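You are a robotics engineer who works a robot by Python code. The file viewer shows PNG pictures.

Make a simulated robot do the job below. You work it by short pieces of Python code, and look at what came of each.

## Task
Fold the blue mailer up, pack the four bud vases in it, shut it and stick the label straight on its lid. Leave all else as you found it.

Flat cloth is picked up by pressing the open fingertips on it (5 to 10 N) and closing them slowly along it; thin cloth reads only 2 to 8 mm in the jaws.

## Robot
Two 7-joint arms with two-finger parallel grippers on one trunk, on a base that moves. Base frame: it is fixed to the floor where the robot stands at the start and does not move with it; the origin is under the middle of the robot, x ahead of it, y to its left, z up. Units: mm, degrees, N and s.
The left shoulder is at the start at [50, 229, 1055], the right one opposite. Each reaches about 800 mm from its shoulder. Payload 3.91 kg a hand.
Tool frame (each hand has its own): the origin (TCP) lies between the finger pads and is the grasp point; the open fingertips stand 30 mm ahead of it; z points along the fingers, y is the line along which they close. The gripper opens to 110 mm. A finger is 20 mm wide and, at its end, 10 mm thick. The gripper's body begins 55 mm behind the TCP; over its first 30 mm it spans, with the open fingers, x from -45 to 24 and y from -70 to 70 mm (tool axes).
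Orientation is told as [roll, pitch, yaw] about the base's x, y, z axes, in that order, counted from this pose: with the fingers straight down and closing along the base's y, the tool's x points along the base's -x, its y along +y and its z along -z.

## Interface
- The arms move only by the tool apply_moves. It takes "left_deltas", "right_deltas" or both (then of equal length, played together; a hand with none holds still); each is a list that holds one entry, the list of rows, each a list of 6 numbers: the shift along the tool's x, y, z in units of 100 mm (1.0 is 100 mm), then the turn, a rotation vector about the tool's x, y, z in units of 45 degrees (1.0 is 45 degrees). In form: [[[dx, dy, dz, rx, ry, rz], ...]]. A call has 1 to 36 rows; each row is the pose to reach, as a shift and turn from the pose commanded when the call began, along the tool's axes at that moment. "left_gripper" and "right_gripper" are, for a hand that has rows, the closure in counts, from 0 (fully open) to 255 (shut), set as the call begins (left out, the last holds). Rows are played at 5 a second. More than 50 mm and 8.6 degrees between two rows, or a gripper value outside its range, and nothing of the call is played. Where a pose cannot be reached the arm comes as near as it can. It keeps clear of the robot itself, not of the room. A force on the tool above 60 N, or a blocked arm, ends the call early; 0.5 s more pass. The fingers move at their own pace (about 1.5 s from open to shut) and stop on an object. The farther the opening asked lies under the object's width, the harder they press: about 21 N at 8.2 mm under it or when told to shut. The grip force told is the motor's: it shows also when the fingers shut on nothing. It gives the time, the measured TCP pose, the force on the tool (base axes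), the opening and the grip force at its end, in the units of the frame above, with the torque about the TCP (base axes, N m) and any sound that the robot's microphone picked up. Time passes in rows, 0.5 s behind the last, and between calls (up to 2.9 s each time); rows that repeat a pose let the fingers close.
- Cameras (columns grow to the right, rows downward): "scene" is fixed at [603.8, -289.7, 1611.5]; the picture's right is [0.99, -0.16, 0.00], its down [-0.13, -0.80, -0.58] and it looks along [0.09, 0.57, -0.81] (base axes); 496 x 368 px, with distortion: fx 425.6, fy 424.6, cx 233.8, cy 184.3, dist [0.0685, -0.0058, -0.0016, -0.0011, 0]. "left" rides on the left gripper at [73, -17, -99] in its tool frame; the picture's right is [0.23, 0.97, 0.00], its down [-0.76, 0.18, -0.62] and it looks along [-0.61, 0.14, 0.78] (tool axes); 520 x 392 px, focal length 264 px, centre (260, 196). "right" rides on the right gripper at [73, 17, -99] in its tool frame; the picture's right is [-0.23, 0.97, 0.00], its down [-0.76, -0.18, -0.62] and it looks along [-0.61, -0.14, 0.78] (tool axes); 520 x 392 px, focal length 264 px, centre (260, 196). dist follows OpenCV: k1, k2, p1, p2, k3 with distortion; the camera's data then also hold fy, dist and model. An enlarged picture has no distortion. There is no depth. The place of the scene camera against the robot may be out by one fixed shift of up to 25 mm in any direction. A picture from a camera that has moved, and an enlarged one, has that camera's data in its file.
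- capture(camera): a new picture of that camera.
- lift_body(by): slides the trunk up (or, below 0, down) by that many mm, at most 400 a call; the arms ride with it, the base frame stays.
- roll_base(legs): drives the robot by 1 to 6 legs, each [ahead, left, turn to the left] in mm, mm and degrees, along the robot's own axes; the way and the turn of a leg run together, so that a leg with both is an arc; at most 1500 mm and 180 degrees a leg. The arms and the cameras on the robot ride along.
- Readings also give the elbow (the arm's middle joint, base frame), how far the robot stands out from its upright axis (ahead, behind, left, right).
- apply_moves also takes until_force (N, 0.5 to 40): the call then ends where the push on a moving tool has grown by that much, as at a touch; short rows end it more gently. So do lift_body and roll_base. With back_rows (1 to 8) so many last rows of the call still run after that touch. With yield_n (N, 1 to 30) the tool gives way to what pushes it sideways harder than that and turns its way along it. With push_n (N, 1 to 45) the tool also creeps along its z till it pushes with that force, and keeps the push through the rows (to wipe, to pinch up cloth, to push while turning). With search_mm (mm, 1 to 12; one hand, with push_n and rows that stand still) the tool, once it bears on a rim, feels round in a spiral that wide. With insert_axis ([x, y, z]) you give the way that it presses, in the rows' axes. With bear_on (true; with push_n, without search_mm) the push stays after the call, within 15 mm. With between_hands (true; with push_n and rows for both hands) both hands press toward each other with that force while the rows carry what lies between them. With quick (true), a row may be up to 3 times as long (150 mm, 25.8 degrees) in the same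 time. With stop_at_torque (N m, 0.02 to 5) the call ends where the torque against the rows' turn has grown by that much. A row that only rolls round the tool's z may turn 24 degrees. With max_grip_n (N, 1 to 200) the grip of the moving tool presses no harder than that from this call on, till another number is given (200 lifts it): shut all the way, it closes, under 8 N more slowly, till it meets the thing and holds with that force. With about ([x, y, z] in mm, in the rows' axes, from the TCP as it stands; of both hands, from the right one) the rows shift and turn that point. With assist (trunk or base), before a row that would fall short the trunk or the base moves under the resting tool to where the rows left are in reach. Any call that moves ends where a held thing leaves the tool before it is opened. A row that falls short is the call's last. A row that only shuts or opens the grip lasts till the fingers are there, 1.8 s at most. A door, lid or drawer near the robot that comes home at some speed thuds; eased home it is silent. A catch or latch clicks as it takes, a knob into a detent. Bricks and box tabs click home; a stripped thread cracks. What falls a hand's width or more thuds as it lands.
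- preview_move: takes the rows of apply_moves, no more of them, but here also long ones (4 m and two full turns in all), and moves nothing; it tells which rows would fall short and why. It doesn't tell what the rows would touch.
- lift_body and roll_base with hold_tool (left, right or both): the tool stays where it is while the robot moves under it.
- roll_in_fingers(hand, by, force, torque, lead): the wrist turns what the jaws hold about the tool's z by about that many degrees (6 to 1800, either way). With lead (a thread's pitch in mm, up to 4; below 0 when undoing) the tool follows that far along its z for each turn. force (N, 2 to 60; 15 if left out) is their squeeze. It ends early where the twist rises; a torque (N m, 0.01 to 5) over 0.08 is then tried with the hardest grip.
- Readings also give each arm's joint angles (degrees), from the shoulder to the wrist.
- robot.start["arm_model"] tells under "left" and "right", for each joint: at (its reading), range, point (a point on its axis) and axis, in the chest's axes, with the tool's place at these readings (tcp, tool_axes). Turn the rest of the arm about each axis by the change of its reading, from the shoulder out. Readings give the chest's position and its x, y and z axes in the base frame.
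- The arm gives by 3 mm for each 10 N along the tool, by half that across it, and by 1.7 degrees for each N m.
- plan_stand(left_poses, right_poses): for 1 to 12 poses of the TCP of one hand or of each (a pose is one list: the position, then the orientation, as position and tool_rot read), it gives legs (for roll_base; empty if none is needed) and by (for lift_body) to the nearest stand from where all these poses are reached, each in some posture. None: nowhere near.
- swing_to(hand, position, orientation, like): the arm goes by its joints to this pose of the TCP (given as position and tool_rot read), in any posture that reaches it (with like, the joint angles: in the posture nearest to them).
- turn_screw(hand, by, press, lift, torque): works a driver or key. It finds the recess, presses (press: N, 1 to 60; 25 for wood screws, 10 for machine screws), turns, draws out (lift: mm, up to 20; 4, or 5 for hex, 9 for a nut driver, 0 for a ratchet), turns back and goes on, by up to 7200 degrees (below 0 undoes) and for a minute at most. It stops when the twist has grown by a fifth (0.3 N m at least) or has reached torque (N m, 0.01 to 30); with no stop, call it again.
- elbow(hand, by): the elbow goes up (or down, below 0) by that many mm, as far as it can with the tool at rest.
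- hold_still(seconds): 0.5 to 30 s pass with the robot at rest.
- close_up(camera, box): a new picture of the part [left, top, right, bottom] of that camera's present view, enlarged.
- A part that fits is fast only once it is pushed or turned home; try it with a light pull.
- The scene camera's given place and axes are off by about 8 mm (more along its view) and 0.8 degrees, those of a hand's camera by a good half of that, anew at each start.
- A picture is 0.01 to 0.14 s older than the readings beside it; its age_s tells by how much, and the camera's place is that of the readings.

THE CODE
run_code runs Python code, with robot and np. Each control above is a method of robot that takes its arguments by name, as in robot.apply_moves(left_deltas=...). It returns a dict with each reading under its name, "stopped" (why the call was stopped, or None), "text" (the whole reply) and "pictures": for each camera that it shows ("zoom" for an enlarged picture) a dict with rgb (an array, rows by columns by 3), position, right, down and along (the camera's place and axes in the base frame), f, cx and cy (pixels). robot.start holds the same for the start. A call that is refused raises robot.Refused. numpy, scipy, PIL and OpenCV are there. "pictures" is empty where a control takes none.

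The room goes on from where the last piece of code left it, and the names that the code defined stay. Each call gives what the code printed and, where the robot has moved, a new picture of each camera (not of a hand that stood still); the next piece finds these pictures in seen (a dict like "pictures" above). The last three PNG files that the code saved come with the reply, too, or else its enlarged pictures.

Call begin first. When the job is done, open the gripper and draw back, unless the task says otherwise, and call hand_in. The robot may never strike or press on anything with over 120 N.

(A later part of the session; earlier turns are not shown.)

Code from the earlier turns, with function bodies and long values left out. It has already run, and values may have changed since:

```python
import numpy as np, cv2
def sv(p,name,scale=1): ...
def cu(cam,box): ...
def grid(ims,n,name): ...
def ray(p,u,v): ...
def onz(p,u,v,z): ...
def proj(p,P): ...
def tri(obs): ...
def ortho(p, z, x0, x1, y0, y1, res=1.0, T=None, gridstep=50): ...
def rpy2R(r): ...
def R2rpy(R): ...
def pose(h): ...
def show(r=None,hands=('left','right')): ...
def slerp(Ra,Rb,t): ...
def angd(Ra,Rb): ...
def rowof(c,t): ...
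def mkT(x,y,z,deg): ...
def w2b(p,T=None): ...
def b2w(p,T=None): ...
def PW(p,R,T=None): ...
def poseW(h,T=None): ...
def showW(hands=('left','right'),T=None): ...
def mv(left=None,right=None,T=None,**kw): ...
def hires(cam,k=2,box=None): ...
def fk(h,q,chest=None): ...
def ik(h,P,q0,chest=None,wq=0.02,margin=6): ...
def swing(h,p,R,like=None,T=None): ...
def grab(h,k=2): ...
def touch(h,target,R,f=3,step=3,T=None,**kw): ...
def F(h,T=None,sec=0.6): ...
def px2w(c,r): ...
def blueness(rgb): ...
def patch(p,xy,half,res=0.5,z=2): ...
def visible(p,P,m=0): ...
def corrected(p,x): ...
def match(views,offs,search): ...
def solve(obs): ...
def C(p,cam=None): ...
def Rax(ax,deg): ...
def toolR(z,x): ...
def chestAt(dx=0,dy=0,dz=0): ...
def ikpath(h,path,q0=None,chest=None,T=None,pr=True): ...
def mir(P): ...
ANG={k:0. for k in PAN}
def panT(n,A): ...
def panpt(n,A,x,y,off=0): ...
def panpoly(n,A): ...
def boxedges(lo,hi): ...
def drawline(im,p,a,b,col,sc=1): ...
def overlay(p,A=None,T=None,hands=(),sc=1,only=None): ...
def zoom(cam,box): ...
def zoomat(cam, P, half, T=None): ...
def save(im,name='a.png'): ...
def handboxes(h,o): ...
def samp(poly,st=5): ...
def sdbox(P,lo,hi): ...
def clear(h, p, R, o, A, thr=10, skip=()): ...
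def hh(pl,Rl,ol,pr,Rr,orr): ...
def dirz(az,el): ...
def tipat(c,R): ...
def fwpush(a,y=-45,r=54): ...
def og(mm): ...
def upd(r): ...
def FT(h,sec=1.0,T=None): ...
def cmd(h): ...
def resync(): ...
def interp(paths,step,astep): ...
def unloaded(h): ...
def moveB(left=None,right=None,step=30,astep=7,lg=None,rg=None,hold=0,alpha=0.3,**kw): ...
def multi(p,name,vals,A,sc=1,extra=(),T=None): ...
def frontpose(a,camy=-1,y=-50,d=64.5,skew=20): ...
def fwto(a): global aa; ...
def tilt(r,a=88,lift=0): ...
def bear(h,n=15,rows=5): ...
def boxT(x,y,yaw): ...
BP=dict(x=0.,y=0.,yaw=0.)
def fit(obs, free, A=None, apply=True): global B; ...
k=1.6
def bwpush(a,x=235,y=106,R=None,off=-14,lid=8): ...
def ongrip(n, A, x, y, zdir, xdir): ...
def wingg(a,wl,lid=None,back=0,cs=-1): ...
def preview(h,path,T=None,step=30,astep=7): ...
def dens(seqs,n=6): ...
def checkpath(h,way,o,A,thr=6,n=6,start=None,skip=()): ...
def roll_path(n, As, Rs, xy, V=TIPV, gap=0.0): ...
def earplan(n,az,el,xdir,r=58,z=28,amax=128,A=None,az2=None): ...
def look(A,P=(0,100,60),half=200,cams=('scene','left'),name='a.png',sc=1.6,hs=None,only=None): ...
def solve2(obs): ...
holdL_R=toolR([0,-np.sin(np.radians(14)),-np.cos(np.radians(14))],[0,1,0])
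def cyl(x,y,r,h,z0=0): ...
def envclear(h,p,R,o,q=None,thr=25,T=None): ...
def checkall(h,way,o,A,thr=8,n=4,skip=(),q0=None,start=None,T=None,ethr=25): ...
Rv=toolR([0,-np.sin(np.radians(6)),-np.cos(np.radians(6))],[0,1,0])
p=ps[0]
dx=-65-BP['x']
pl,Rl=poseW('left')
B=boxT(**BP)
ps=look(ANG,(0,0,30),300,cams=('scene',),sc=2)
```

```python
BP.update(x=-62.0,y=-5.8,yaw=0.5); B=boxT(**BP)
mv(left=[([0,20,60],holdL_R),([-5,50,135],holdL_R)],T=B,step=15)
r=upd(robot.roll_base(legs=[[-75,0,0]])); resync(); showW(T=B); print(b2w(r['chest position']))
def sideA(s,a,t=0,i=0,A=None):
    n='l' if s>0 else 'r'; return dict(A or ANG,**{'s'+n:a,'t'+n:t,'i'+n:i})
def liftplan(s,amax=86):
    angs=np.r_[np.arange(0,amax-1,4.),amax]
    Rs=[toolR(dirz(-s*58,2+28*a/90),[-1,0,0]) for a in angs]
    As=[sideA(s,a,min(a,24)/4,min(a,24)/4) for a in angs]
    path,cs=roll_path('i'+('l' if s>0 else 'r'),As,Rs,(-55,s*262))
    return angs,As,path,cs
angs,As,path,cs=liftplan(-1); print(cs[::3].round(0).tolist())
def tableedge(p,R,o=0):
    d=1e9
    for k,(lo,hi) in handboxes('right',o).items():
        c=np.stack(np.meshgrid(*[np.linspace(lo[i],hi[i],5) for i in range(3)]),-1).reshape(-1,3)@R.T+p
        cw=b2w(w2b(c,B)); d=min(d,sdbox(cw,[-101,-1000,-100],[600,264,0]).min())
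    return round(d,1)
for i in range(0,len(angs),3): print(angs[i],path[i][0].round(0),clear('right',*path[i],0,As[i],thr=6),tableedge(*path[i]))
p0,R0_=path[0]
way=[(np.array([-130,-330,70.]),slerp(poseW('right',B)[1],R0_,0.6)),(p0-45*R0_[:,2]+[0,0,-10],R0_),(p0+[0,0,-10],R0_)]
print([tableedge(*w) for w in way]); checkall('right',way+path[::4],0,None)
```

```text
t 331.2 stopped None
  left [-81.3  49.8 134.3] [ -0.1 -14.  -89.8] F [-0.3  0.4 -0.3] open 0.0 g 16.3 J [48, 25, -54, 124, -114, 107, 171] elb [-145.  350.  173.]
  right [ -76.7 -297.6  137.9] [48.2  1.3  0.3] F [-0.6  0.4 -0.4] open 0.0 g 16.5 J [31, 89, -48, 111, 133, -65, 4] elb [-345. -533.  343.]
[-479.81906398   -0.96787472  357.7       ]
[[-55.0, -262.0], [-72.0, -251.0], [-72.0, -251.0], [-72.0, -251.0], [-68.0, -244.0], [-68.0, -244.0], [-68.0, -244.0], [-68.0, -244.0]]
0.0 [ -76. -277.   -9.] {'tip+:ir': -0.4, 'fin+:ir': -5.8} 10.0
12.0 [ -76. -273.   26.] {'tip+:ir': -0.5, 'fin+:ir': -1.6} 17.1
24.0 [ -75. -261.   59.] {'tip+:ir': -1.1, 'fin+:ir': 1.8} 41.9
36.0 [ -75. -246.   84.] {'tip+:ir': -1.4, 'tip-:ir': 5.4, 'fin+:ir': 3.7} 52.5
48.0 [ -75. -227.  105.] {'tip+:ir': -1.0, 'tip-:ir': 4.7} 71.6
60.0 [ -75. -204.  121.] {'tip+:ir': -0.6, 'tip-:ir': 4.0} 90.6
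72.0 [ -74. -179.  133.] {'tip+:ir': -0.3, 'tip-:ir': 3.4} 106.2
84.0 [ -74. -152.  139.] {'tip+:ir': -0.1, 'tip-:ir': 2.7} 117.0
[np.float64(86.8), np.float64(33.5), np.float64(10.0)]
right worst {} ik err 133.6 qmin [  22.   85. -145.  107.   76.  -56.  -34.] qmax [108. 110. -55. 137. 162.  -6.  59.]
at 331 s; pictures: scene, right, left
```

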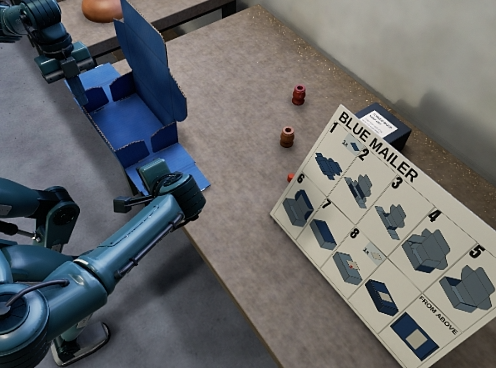

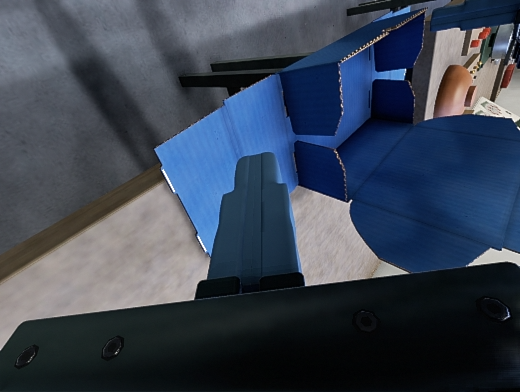

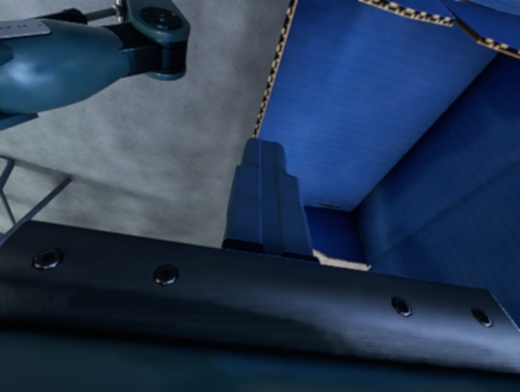

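```python
def liftplan(s,az,el0,el1,amax=86,x=-53,y=260):
    angs=np.r_[np.arange(0,amax-1,4.),amax]
    Rs=[toolR(dirz(-s*az,el0+(el1-el0)*a/90),[-1,0,0]) for a in angs]
    As=[sideA(s,a,min(a,24)/4,min(a,24)/4) for a in angs]
    path=[(tipat(panpt('i'+('l' if s>0 else 'r'),A,x-5,s*y,-13),R),R) for A,R in zip(As,Rs)]
    return angs,As,path
for az,el0,el1 in ((60,15,45),(75,15,40),(45,15,45),(30,10,40)):
    angs,As,path=liftplan(-1,az,el0,el1)
    p0,R0_=path[0]
    way=[(np.array([-130,-330,70.]),slerp(poseW('right',B)[1],R0_,0.6)),(p0-45*R0_[:,2]+[0,0,-22],R0_),(p0+[0,0,-14],R0_)]
    print(az,el0,el1,[tableedge(*w) for w in way+path[:1]]); preview('right',way+path[::3],T=B)
    for q0 in ([31,89,-48,111,133,-65,4],[10,40,-10,100,140,-90,-10]):
        o=ikpath('right',way+path[::5],T=B,q0=q0,pr=False); print('   ',[round(e) for q,e in o],o[2][0].round(0),o[-1][0].round(0))
```

```text
60 15 45 [np.float64(85.6), np.float64(24.6), np.float64(3.2), np.float64(3.2)]
25 every row is in reach
    [0, 93, 102, 94, 39, 0, 0, 4] [  96.   91. -141.  116.  158.  -22.  -27.] [ 105.   78. -125.  138.   77.  -26.   69.]
    [0, 0, 0, 0, 0, 0, 0, 4] [-19.  25.  17.  94. 106. -72. -12.] [  1.  39.  -2. 138.  69. -80.  49.]
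75 15 40 [np.float64(79.8), np.float64(2.3), np.float64(-8.6), np.float64(-8.6)]
25 every row is in reach
    [0, 0, 0, 0, 0, 0, 0, 0] [  2.  63. -39.  84. 155. -59. -36.] [ 27.  75. -41. 130. 102. -44.  41.]
    [0, 0, 0, 0, 0, 0, 0, 0] [-10.  33.   8.  84. 110. -83. -13.] [  3.  44.  -3. 130.  86. -77.  43.]
45 15 45 [np.float64(83.0), np.float64(33.0), np.float64(2.6), np.float64(2.6)]
26 right hand would fall short: row 24, 25, 26 (row 24: joint 4 at its end (1 is at the shoulder); short by 14.0 mm and 2.0 degrees; the last pose is in reach with the trunk moved by 50.0 mm; with assist the robot looks for a place from which the rows are in reach)
    [0, 96, 105, 97, 41, 0, 36, 65] [  95.   94. -141.  123.  158.   -7.  -26.] [ 102.   73. -141.  138.  158.   19.  -29.]
    [0, 0, 0, 0, 0, 0, 15, 33] [-26.  15.  22. 103.  98. -62. -14.] [  1.  31.  -1. 138.  57. -84.  45.]
30 10 40 [np.float64(81.4), np.float64(41.1), np.float64(2.9), np.float64(2.9)]
27 right hand would fall short: row 22, 23, 24, 25, 26, 27 (row 22: joint 4 at its end (1 is at the shoulder); short by 11.0 mm and 2.0 degrees; the last pose is in reach with the trunk moved by 100.0 mm; with assist the robot looks for a place from which the rows are in reach)
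    [1, 124, 0, 0, 0, 2, 41, 68] [  61.   66. -139.  106.   90.   64.   46.] [ 100.   69. -141.  138.  158.   32.  -32.]
    [0, 0, 0, 0, 0, 2, 41, 62] [-29.   1.  26. 106.  97. -54. -21.] [ -4.  19.  -0. 138.  42. -80.  34.]
at 331 s; pictures: scene
```

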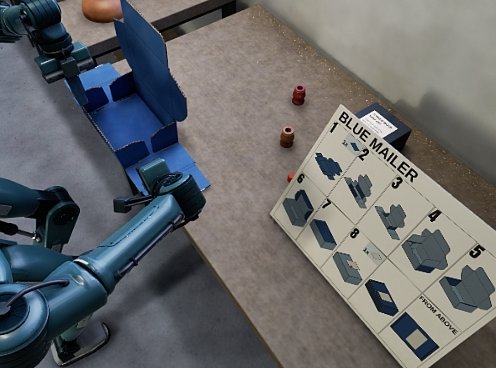

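```python
holdL_p=np.array([2,50,4.7])-30*holdL_R[:,2]
way=[(holdL_p+[0,0,100],holdL_R),(holdL_p+[0,0,10],holdL_R)]; checkall('left',way,0,ANG)
mv(left=way,T=B,step=15,hold=1)
r=mv(left=[(holdL_p+[0,0,-6],holdL_R)],T=B,step=2,until_force=4); bear('left',12); showW(('left',),T=B)
r=upd(robot.elbow(hand='right',by=-170)); showW(('right',),T=B)
angs,As,path=liftplan(-1,60,14,40,x=-56,y=260)
p0,R0_=path[0]
way=[(np.array([-135,-330,70.]),slerp(poseW('right',B)[1],R0_,0.6)),(p0-50*R0_[:,2]+[-10,0,-24],R0_)]
print([tableedge(*w) for w in way]); checkall('right',way,0,ANG)
mv(right=way,T=B,step=18,astep=6,hold=2); showW(('right',),T=B)
ps=look(ANG,(-60,-240,0),130,cams=('scene','right'))
```

```text
left worst {} ik err 0.0 qmin [  45.   23.  -58.  102. -122.   93.  152.] qmax [  53.   25.  -53.  120. -113.  106.  168.]
  !! stopped in row 6 (left hand): the force on the tool changed by as much as was asked; the commanded pose now lies on the row's line, as far along as the tool got
t 337.1 stopped None
  left [ 3.2 57.6 35.1] [ -0.  -13.9 -89.8] F [-2.2  3.5 11.2] open 0.0 g 16.4 J [45, 25, -58, 102, -122, 92, 152] elb [-157.  353.  156.]
t 339.4 stopped None
  right [ -76.3 -296.8  139.5] [48.1  1.2  0.4] F [-0.4  0.2 -0.2] open 0.0 g 16.2 J [-2, 53, 12, 111, 105, -97, 22] elb [-357. -472.  175.]
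[np.float64(89.9), np.float64(40.0)]
right worst {} ik err 0.0 qmin [-28.  20.  21.  92. 104. -95. -14.] qmax [-12.  48.  35. 112. 105. -85.  18.]
t 342.5 stopped None
  right [-105.  -317.3  -17.4] [ 75.9  -7.5 -27.8] F [-0.4 -0.1  0.9] open 0.0 g 16.5 J [-22, 21, 28, 92, 105, -84, -14] elb [-457. -342.   85.]
at 343 s; pictures: scene, right, left, a.png
```

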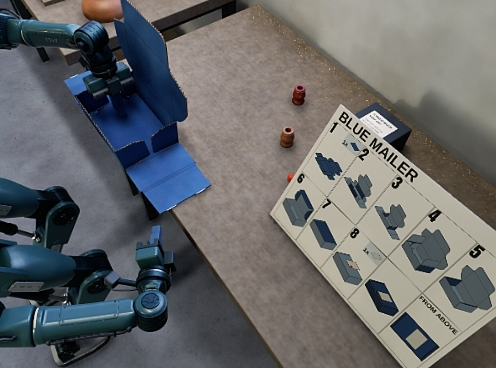

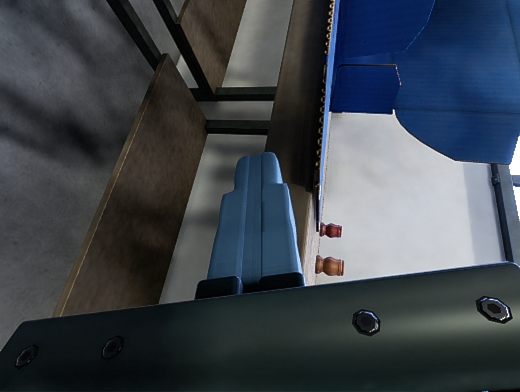

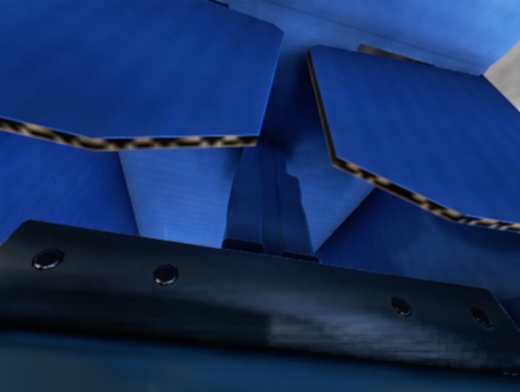

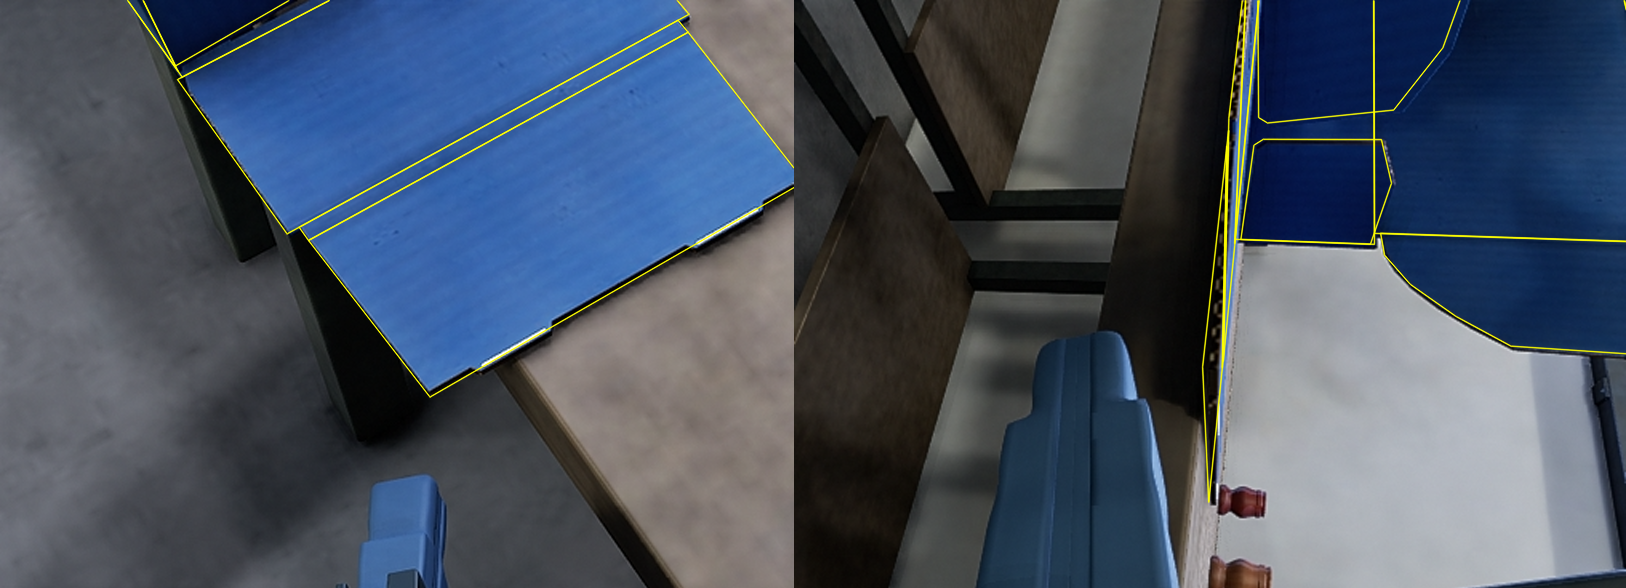

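```python
r=mv(right=[(p0+[-1,0,-16],R0_)],T=B,step=8,until_force=4,hold=1); showW(('right',),T=B)
if not r['stopped']:
    mv(right=path[:12],T=B,step=9,hold=1); showW(('right',),T=B); print(FT('right'))
ps=look(As[11],(-30,-190,60),170,cams=('scene','right'))
```

```text
t 345.1 stopped None
  right [ -72.4 -275.7  -22.8] [ 75.9  -7.6 -27.8] F [-0.4  0.4 -0.4] open 0.0 g 16.6 J [-17, 19, 22, 93, 100, -79, -12] elb [-436. -327.   72.]
t 350.3 stopped None
  right [ -69.4 -236.5  109.1] [ 62.5 -12.8 -23.4] F [ 0.7  0.3 -1.2] open 0.0 g 15.8 J [-18, 28, 22, 126, 88, -77, 20] elb [-440. -369.   96.]
(array([-0.31, -0.37, -0.9 ]), array([-0.023,  0.022, -0.04 ]))
at 351 s; pictures: scene, right, a.png
```

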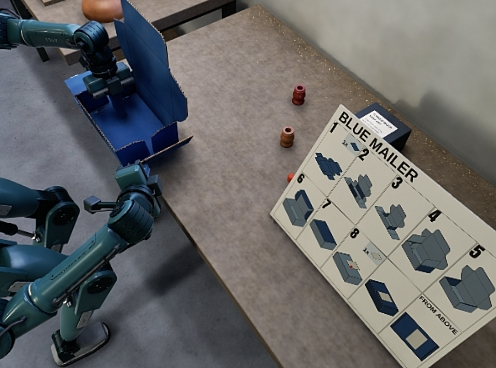

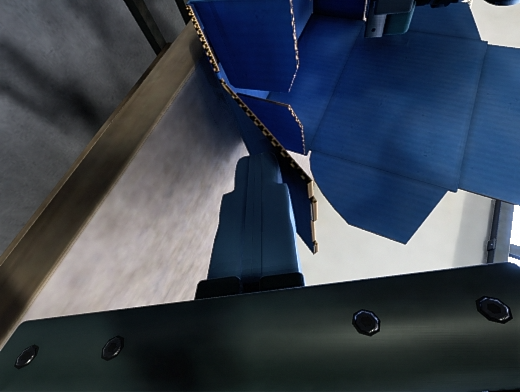

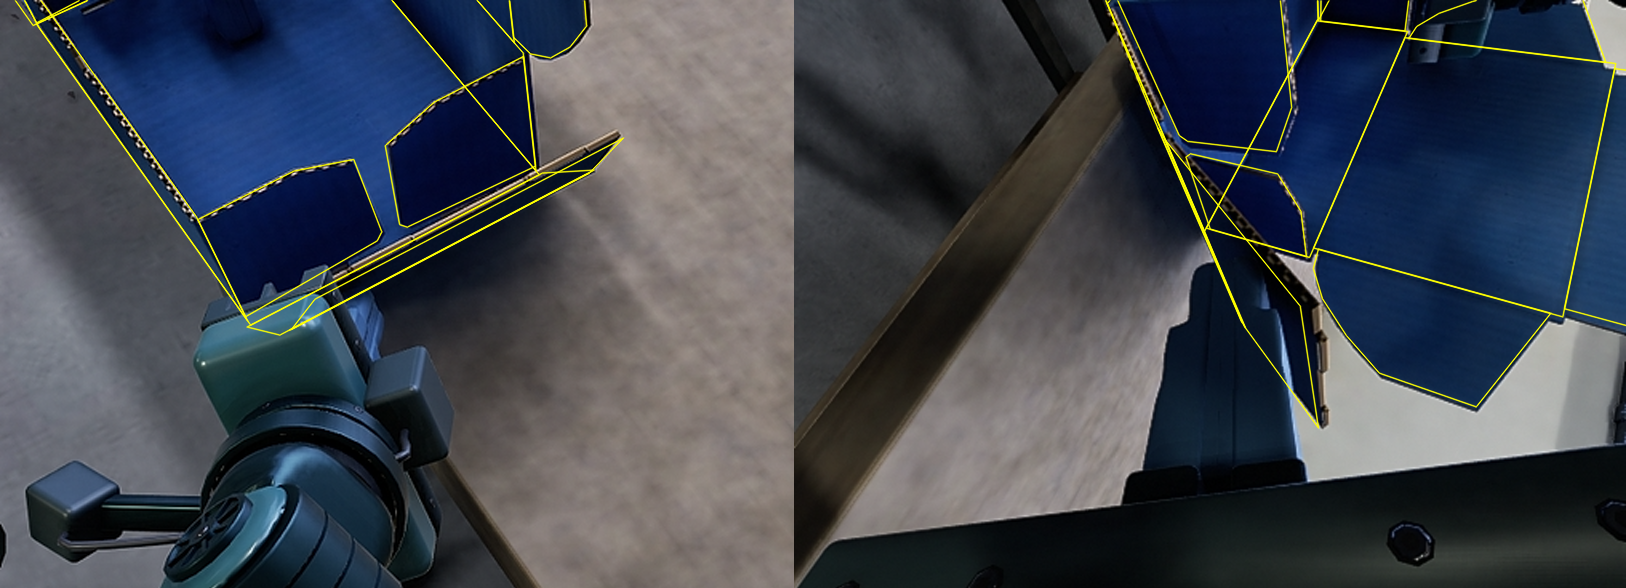

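```python
preview('right',path[12:],T=B)
mv(right=path[12:],T=B,step=9,hold=1); showW(('right',),T=B); print(FT('right'))
ps=look(As[-1],(-30,-130,80),170,cams=('scene','right'))
mv(right=path[::-2][:7],T=B,step=14); pr,Rr=poseW('right',B)
mv(right=[(pr-30*Rr[:,2],Rr)],T=B,step=14,hold=1)
ANG.update(sr=62,tr=0,ir=0)
ps=look(ANG,(-30,-160,80),170,cams=('scene','right'),name='b.png')
```

```text
11 every row is in reach
t 355.8 stopped None
  right [ -67.9 -142.3  156.5] [ 49.4 -15.4 -17.3] F [-0.8 -0.7  0.7] open 0.0 g 16.9 J [-1, 33, 0, 140, 66, -82, 49] elb [-351. -388.   96.]
(array([-0.09, -0.72,  0.22]), array([-0.027, -0.009,  0.04 ]))
at 361 s; pictures: scene, right, a.png, b.png
```

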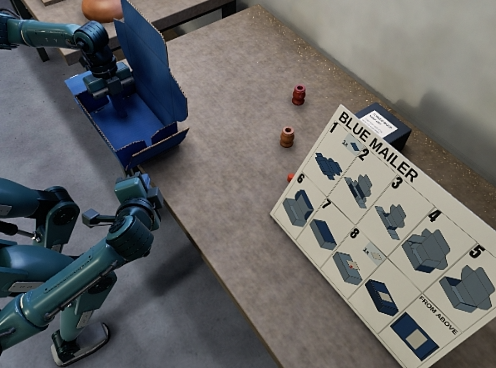

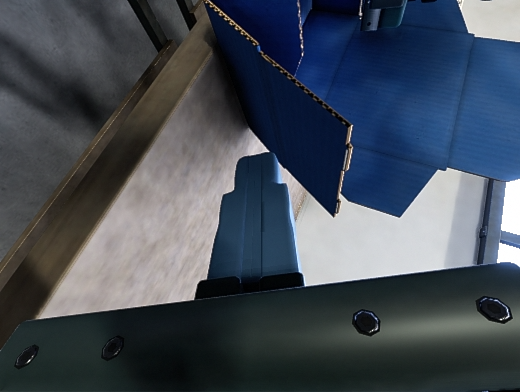

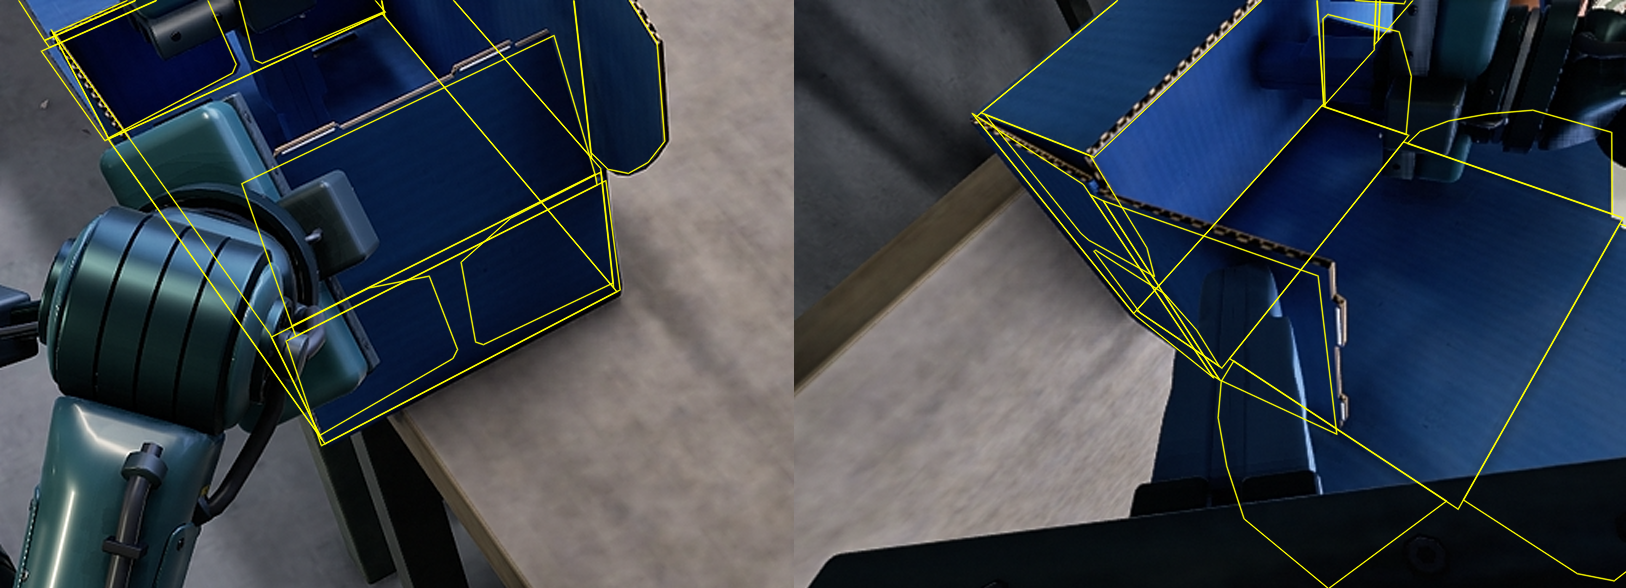

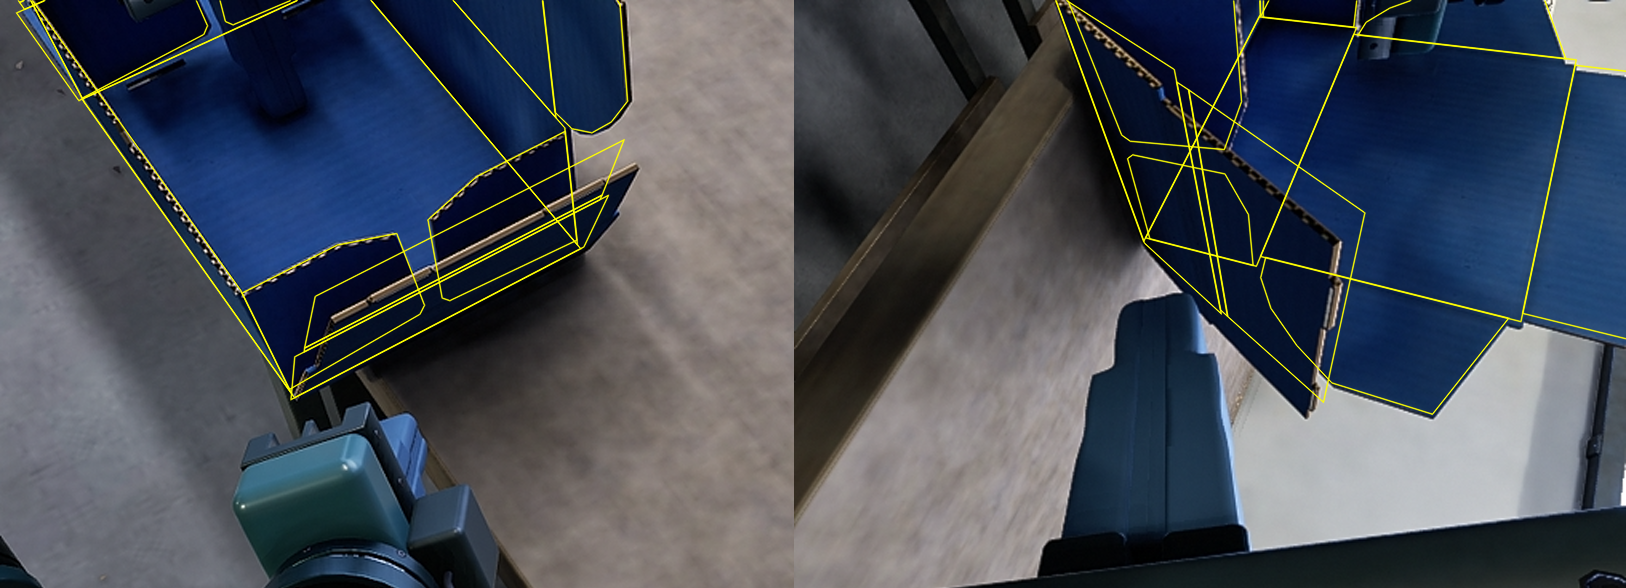

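```python
p,p2=ps
fit([(p,(637/k,167/k),'ir',(71.5,-279.3)),(p,(330/k,319/k),'ir',(-71.5,-279.3)),(p2,((1339-794)/k,242/k),'ir',(-71.5,-279.3)),(p2,((1309-794)/k,416/k),'ir',(71.5,-279.3)),(p2,((1161-794)/k,92/k),'tr',(-74,-200)),(p,(243/k,294/k),'fw',(-154.7,-114.8)),(p,(567/k,128/k),'bw',(154.7,-114.8)),(p,(291/k,397/k),'floor',(-78,-118)),(p,(583/k,248/k),'floor',(78,-118))],['x','y','sr','ir'])
def rollplan(s,o=62,r0=57,xdir=(-1,0,0),x=0,a0=None):
    n='l' if s>0 else 'r'; a0=ANG['s'+n] if a0 is None else a0
    key=[(a0,ANG['t'+n]+ANG['i'+n],42),(72,8,33),(88.5,20,20),(90,40,10),(90,70,3),(90,90,0),(90,112,0)]
    D=[key[0]]+dens(key,5)
    As=[sideA(s,a,t/2,t/2) for a,t,_ in D]
    Rs=[toolR([0,-s*np.sin(np.radians(tau)),-np.cos(np.radians(tau))],xdir) for _,_,tau in D]
    sg=np.sign(Rs[-1][1,1])*(-s)
    V=np.array([[0,sg*(o/2+y),z] for y,z in ((0,30),(6,30),(9,27),(10,23))])
    path,cs=roll_path('i'+n,As,Rs,(x,s*(203.2+r0)),V=V)
    return D,As,path,cs
D,As,path,cs=rollplan(-1)
for i in range(0,len(D),3): print(np.round(D[i]),path[i][0].round(0),cs[i].round(0),clear('right',*path[i],62,As[i],thr=6),hh(*poseW('left',B),0,*path[i],62))
p0,R0_=path[0]; nrm=panT('ir',As[0])[:3,2]
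way=[(np.array([-70,-290,130.]),slerp(poseW('right',B)[1],R0_,0.5)),(p0-25*nrm+[-30,0,0],R0_),(p0-12*nrm,R0_)]
checkall('right',way,62,ANG); preview('right',way+path[::3],T=B); ikpath('right',path[::6],T=B)
```

```text
{'x': -62.3, 'y': -6.8, 'sr': 57.3, 'ir': 2.1} res mm [1.6 0.9 2.  1.  2.7 1.6 1.1 1.8 0.4]
[57.  2. 42.] [   0. -240.  111.] [   0. -260.] {'tip+:ir': -1.2, 'fin+:ir': -1.8} (218.2, 'block', 'tip+')
[66.  6. 37.] [   0. -218.  127.] [   0. -256.] {'tip+:ir': -1.7, 'fin+:ir': -0.4} (197.4, 'block', 'tip+')
[75. 10. 30.] [   0. -192.  140.] [   0. -256.] {'tip+:ir': -2.0, 'fin+:ir': 2.1} (173.4, 'block', 'tip+')
[85. 18. 23.] [   0. -161.  148.] [   0. -256.] {'tip+:ir': -2.1, 'fin+:ir': 5.0} (144.1, 'block', 'tip+')
[89. 28. 16.] [   0. -140.  149.] [   0. -256.] {'tip+:ir': -2.1} (125.1, 'block', 'tip+')
[90. 40. 10.] [   0. -127.  147.] [   0. -252.] {'tip+:ir': -1.9} (112.4, 'block', 'tip+')
[90. 58.  6.] [   0. -114.  139.] [   0. -252.] {'tip+:ir': -1.3} (98.1, 'wrist', 'body')
[90. 74.  2.] [   0. -106.  128.] [   0. -252.] {'tip+:ir': -0.7} (83.7, 'wrist', 'body')
[90. 86.  1.] [   0. -102.  119.] [   0. -252.] {'tip+:ir': -0.2} (75.4, 'wrist', 'body')
[90. 99.  0.] [   0. -102.  109.] [   0. -246.] {'tip+:ir': 0.5} (72.5, 'wrist', 'body')
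[ 90. 112.   0.] [   0. -103.   99.] [   0. -246.] {'tip+:ir': 0.7} (73.0, 'block', 'body')
right worst {} ik err 0.0 qmin [-20.  33.  -7. 101.  88. -97.  18.] qmax [ 19.  47.  28. 123.  98. -81.  24.]
20 every row is in reach
   [   0 -240  111] [  19   36   -2  103   83 -104   26] err 0.0 elb [-329. -411.  126.] wr [ -59. -374.  252.]
   [   0 -192  140] [  28   34  -13  111   75 -109   40] err 0.0 elb [-289. -397.  138.] wr [ -60. -295.  303.]
   [   0 -140  149] [  44   34  -36  113   71 -109   56] err 0.0 elb [-234. -394.  181.] wr [ -60. -200.  332.]
   [   0 -114  139] [  55   32  -52  111   69 -109   64] err 0.0 elb [-201. -380.  212.] wr [ -61. -140.  328.]
   [   0 -102  119] [  57   30  -59  108   66 -109   67] err 0.0 elb [-190. -367.  216.] wr [ -61. -111.  309.]
   [   0 -103   99] [  56   30  -61  107   64 -107   66] err 0.0 elb [-195. -368.  209.] wr [ -61. -110.  289.]
at 361 s; pictures: scene
```

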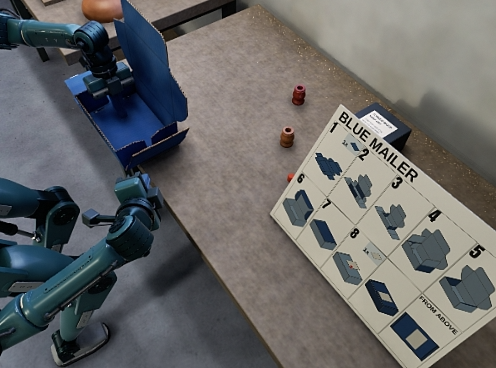

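```python
D,As,path,cs=rollplan(-1,o=60,r0=66)
print(path[-1][0].round(1),cs[-1], clear('right',*path[-1],60,As[-1],thr=8))
p0,R0_=path[0]; nrm=panT('ir',As[0])[:3,2]
way=[(np.array([-70,-290,130.]),slerp(poseW('right',B)[1],R0_,0.5)),(p0-25*nrm+[-30,0,0],R0_),(p0-10*nrm,R0_)]
mv(right=way[:2],T=B,rg=og(60),step=18,astep=6,hold=1)
r=upd(robot.elbow(hand='right',by=90))
mv(right=way[2:],T=B,step=10,hold=1); showW(('right',),T=B)
mv(right=path[:16],T=B,step=7,hold=1); showW(T=B); print(FT('right'))
ps=look(As[15],(0,-110,90),150,cams=('scene','right'))
```

```text
[  0.  -94.1  95.5] [   0.         -254.83679265] {'tip-:sr': 5.1, 'fin-:sr': 7.1, 'tip-:tr': 5.1, 'fin-:tr': 7.1, 'tip+:ir': 0.1}
t 365.1 stopped None
  right [  -0.9 -250.2  115.7] [41.8 -0.1 -0.2] F [-0.3 -0.4  0.7] open 60.5 g 0.0 J [28, 61, -29, 103, 104, -80, 24] elb [-278. -486.  226.]
t 371.0 stopped None
  left [ 2.7 58.4 34.6] [  0.1 -14.  -89.8] F [-0.7  3.3 12.4] open 0.0 g 16.3 J [44, 25, -58, 101, -122, 92, 151] elb [-157.  353.  158.]
  right [   0.2 -121.3  154.4] [10.2 -0.1 -0.3] F [ 0.3 -2.6 -0.1] open 60.0 g 0.0 J [59, 38, -55, 112, 76, -102, 65] elb [-143. -398.  239.]
(array([-0.03, -2.18,  0.06]), array([-0.062, -0.015,  0.02 ]))
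at 372 s; pictures: scene, right, a.png
```

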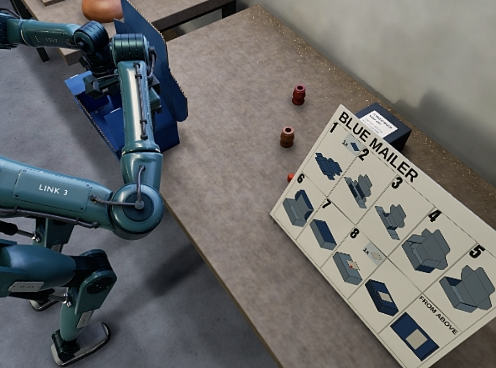

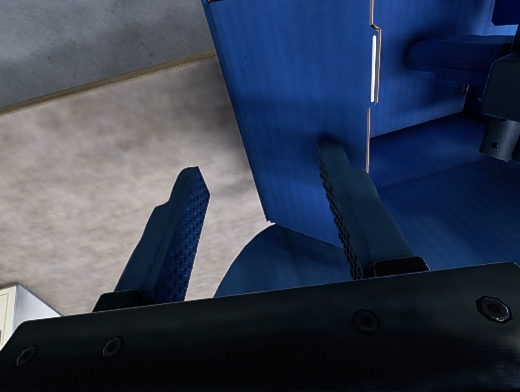

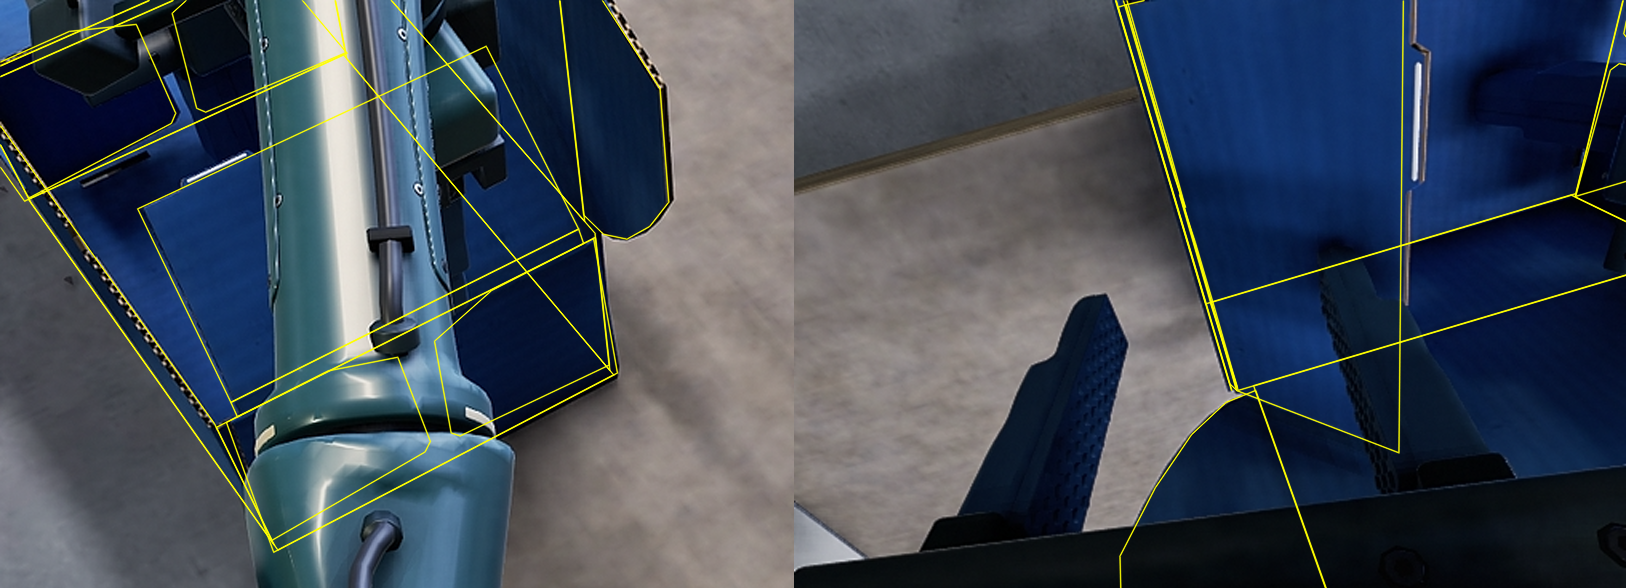

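```python
r=mv(right=path[16:],T=B,step=7,hold=1,until_force=12); showW(T=B); print(FT('right'))
ps=look(As[-1],(0,-90,70),130,cams=('scene','right'))
```

```text
t 375.6 stopped None
  left [ 2.8 58.3 34.6] [  0.1 -14.  -89.8] F [-0.7  3.1 12. ] open 0.0 g 16.9 J [45, 25, -58, 101, -122, 92, 152] elb [-155.  353.  157.]
  right [ -0.1 -94.3  95.4] [ 0.3 -0.1  0.1] F [0.9 2.  0.7] open 60.7 g 0.8 J [64, 32, -73, 107, 70, -99, 70] elb [-120. -370.  247.]
(array([0.8 , 1.21, 1.31]), array([ 0.077, -0.025, -0.05 ]))
at 377 s; pictures: scene, right, a.png
```

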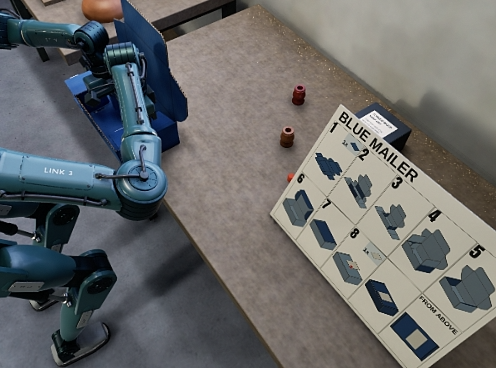

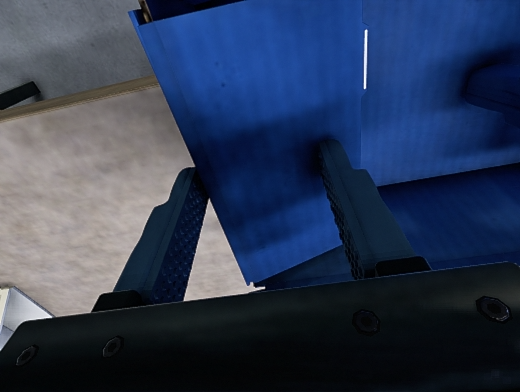

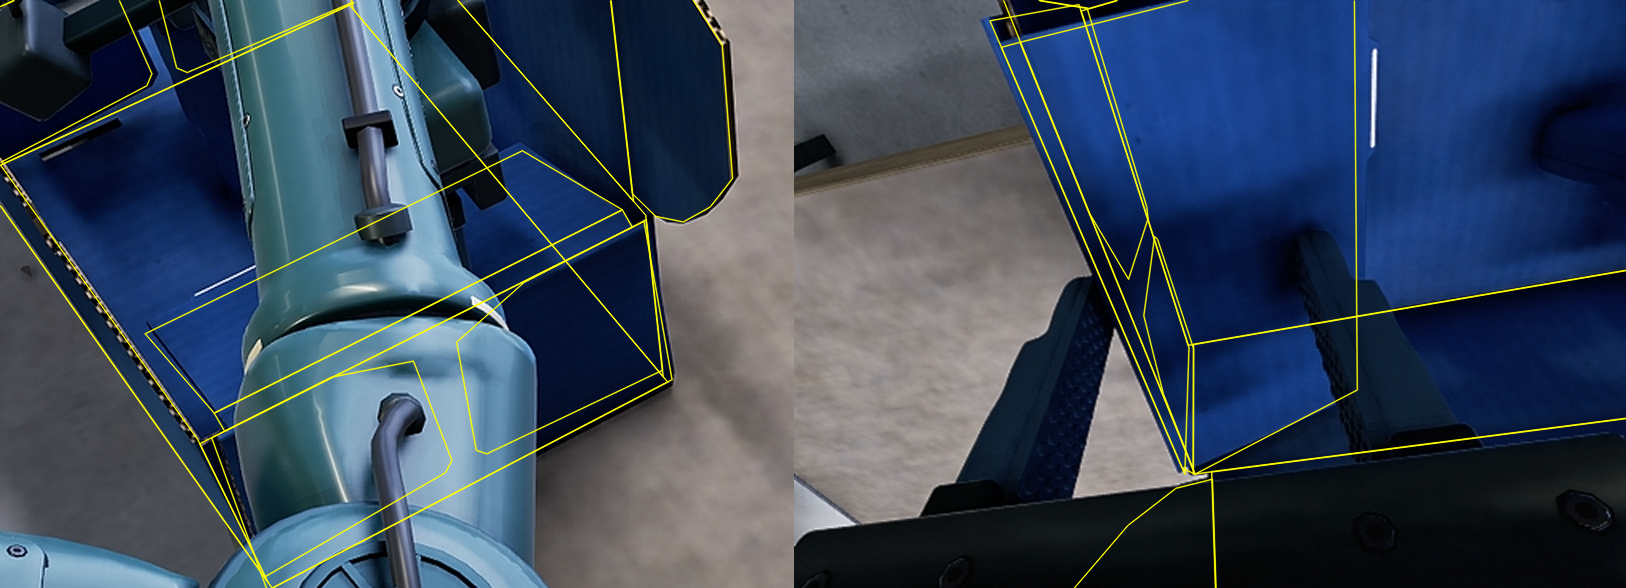

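```python
def pinchpose(s,phi,r=52,gap=0.5,xdir=(-1,0,0),x=0):
    n='l' if s>0 else 'r'; A=sideA(s,90,(90+phi)/2,(90+phi)/2)
    c=panpt('i'+n,A,x,s*(203.2+r),-1.2); uo=119+gap; o=uo-s*c[1]
    return np.array([x,s*(uo-o/2),c[2]+30]),toolR([0,0,-1],xdir),o,A
for phi in (22,35,47,58,68,77,85,90): pp,R,o,A=pinchpose(-1,phi); print(phi,pp.round(1),round(o,1))
pl,Rl=poseW('left',B)
Rcam=toolR([0,np.sin(np.radians(2)),-1],[0,1,0])
mv(left=[(pl+[0,0,15],Rl),(np.array([-5,75,135.]),Rl)],T=B,step=15,hold=1); showW(T=B)
for phi,gap in ((33,2),(45,1),(56,0.5)):
    pp,R,o,A=pinchpose(-1,phi,gap=gap)
    mv(right=[(pp,R)],T=B,rg=og(o),step=5,hold=1,max_grip_n=15); showW(('right',),T=B)
ps=look(A,(0,-90,50),130,cams=('left','right'))
```

```text
22 [  0.  -91.6  95.4] 55.8
35 [  0.  -94.1  84.3] 50.7
47 [  0.  -97.5  75.3] 44.1
58 [   0.  -101.2   68.4] 36.5
68 [   0.  -105.2   63.6] 28.7
77 [   0.  -109.    60.4] 21.0
85 [   0.  -112.5   58.7] 13.9
90 [   0.  -114.8   58.1] 9.4
t 378.7 stopped None
  left [ -5.7  73.9 132.7] [ -0.3 -14.  -89.8] F [-0.1 -0.7  0.6] open 0.0 g 16.7 J [52, 26, -52, 110, -112, 104, 158] elb [-131.  364.  192.]
  right [ -1.1 -93.4  95.5] [0.2 0.  0.2] F [-0.1  0.5  2.1] open 60.4 g 0.2 J [64, 32, -73, 107, 70, -99, 70] elb [-116. -367.  244.]
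t 379.4 stopped None
  right [  0.5 -94.   85.6] [ 0.3 -0.   0.2] F [-0.6 -0.1  1.9] open 53.5 g 0.1 J [64, 32, -73, 106, 70, -98, 69] elb [-123. -367.  244.]
t 380.3 stopped None
  right [ -0.  -97.9  77.3] [-0.   0.2  0.1] F [0.1 0.9 2. ] open 44.5 g 1.1 J [63, 32, -74, 106, 69, -97, 69] elb [-123. -369.  237.]
t 381.1 stopped None
  right [ -1.2 -99.1  70.8] [ 0.1 -0.1 -0.1] F [-0.2 -1.   3.9] open 38.1 g 1.8 J [62, 33, -74, 106, 68, -96, 69] elb [-126. -373.  235.]
at 381 s; pictures: scene, right, left, a.png
```

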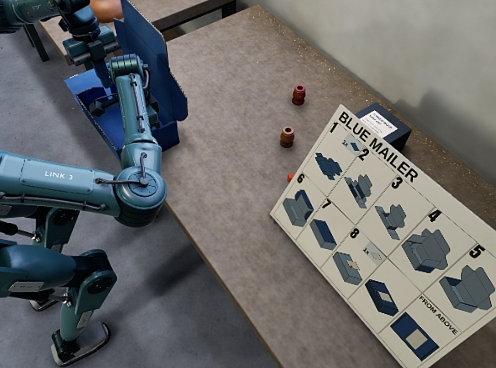

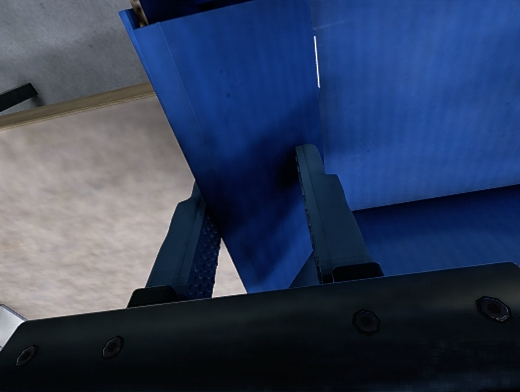

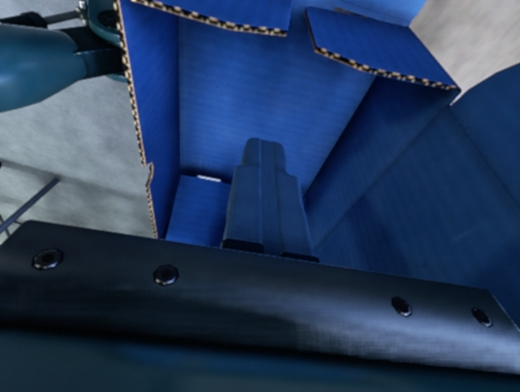

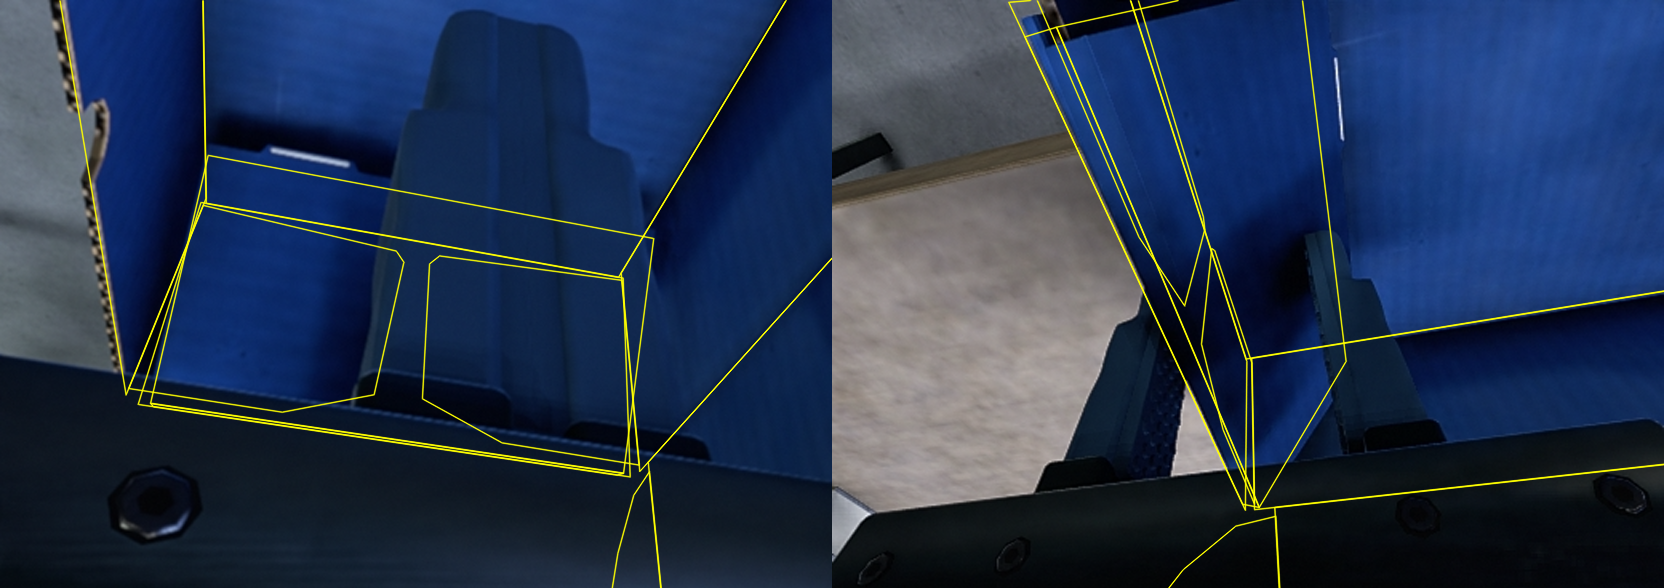

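```python
Rc=toolR([0,-np.sin(np.radians(22)),-np.cos(np.radians(22))],[0,1,0])
mv(left=[(np.array([-15,45,150.]),Rc)],T=B,lg=0,step=15,hold=3)
for phi,gap in ((67,0.3),(76,0),(84,0)):
    pp,R,o,A=pinchpose(-1,phi,gap=gap)
    r=mv(right=[(pp,R)],T=B,rg=og(o),step=5,hold=2,max_grip_n=15); showW(('right',),T=B)
p1=zoomat('left',(0,-105,20),95,T=B)
pp,R,o,A=pinchpose(-1,90,gap=0)
r=mv(right=[(pp,R)],T=B,rg=255,step=5,hold=5,max_grip_n=15); showW(('right',),T=B)
p2=zoomat('left',(0,-105,20),95,T=B)
def gam(im,g=0.6): return np.clip((im/255.)**g*255,0,255).astype(np.uint8)
save(gam(np.hstack([overlay(p1,sc=1.6),overlay(p2,sc=1.6)])))
```

```text
t 383.4 stopped None
  right [-1.000e-01 -1.046e+02  6.600e+01] [0.3 0.  0.1] F [-0.3  0.5  3.3] open 29.1 g 1.3 J [62, 34, -74, 106, 67, -96, 68] elb [-133. -377.  237.]
t 384.5 stopped None
  right [-1.000e-01 -1.066e+02  6.480e+01] [0.4 0.  0.2] F [-1.5  1.5  7. ] open 24.0 g 5.9 J [61, 34, -74, 106, 67, -95, 67] elb [-132. -380.  236.]
t 385.2 stopped None
  right [   1.2 -109.3   64.4] [ 1.  -0.2  0. ] F [-1.3  3.5 12.6] open 22.6 g 11.6 J [61, 35, -74, 106, 67, -94, 67] elb [-133. -383.  231.]
t 386.5 stopped None
  right [ 1.000e-01 -1.112e+02  6.430e+01] [ 1.  -0.3  0.1] F [-0.4  5.7 15. ] open 22.8 g 12.5 J [61, 35, -74, 107, 67, -94, 67] elb [-137. -385.  233.]
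at 387 s; pictures: scene, right, left, a.png
```

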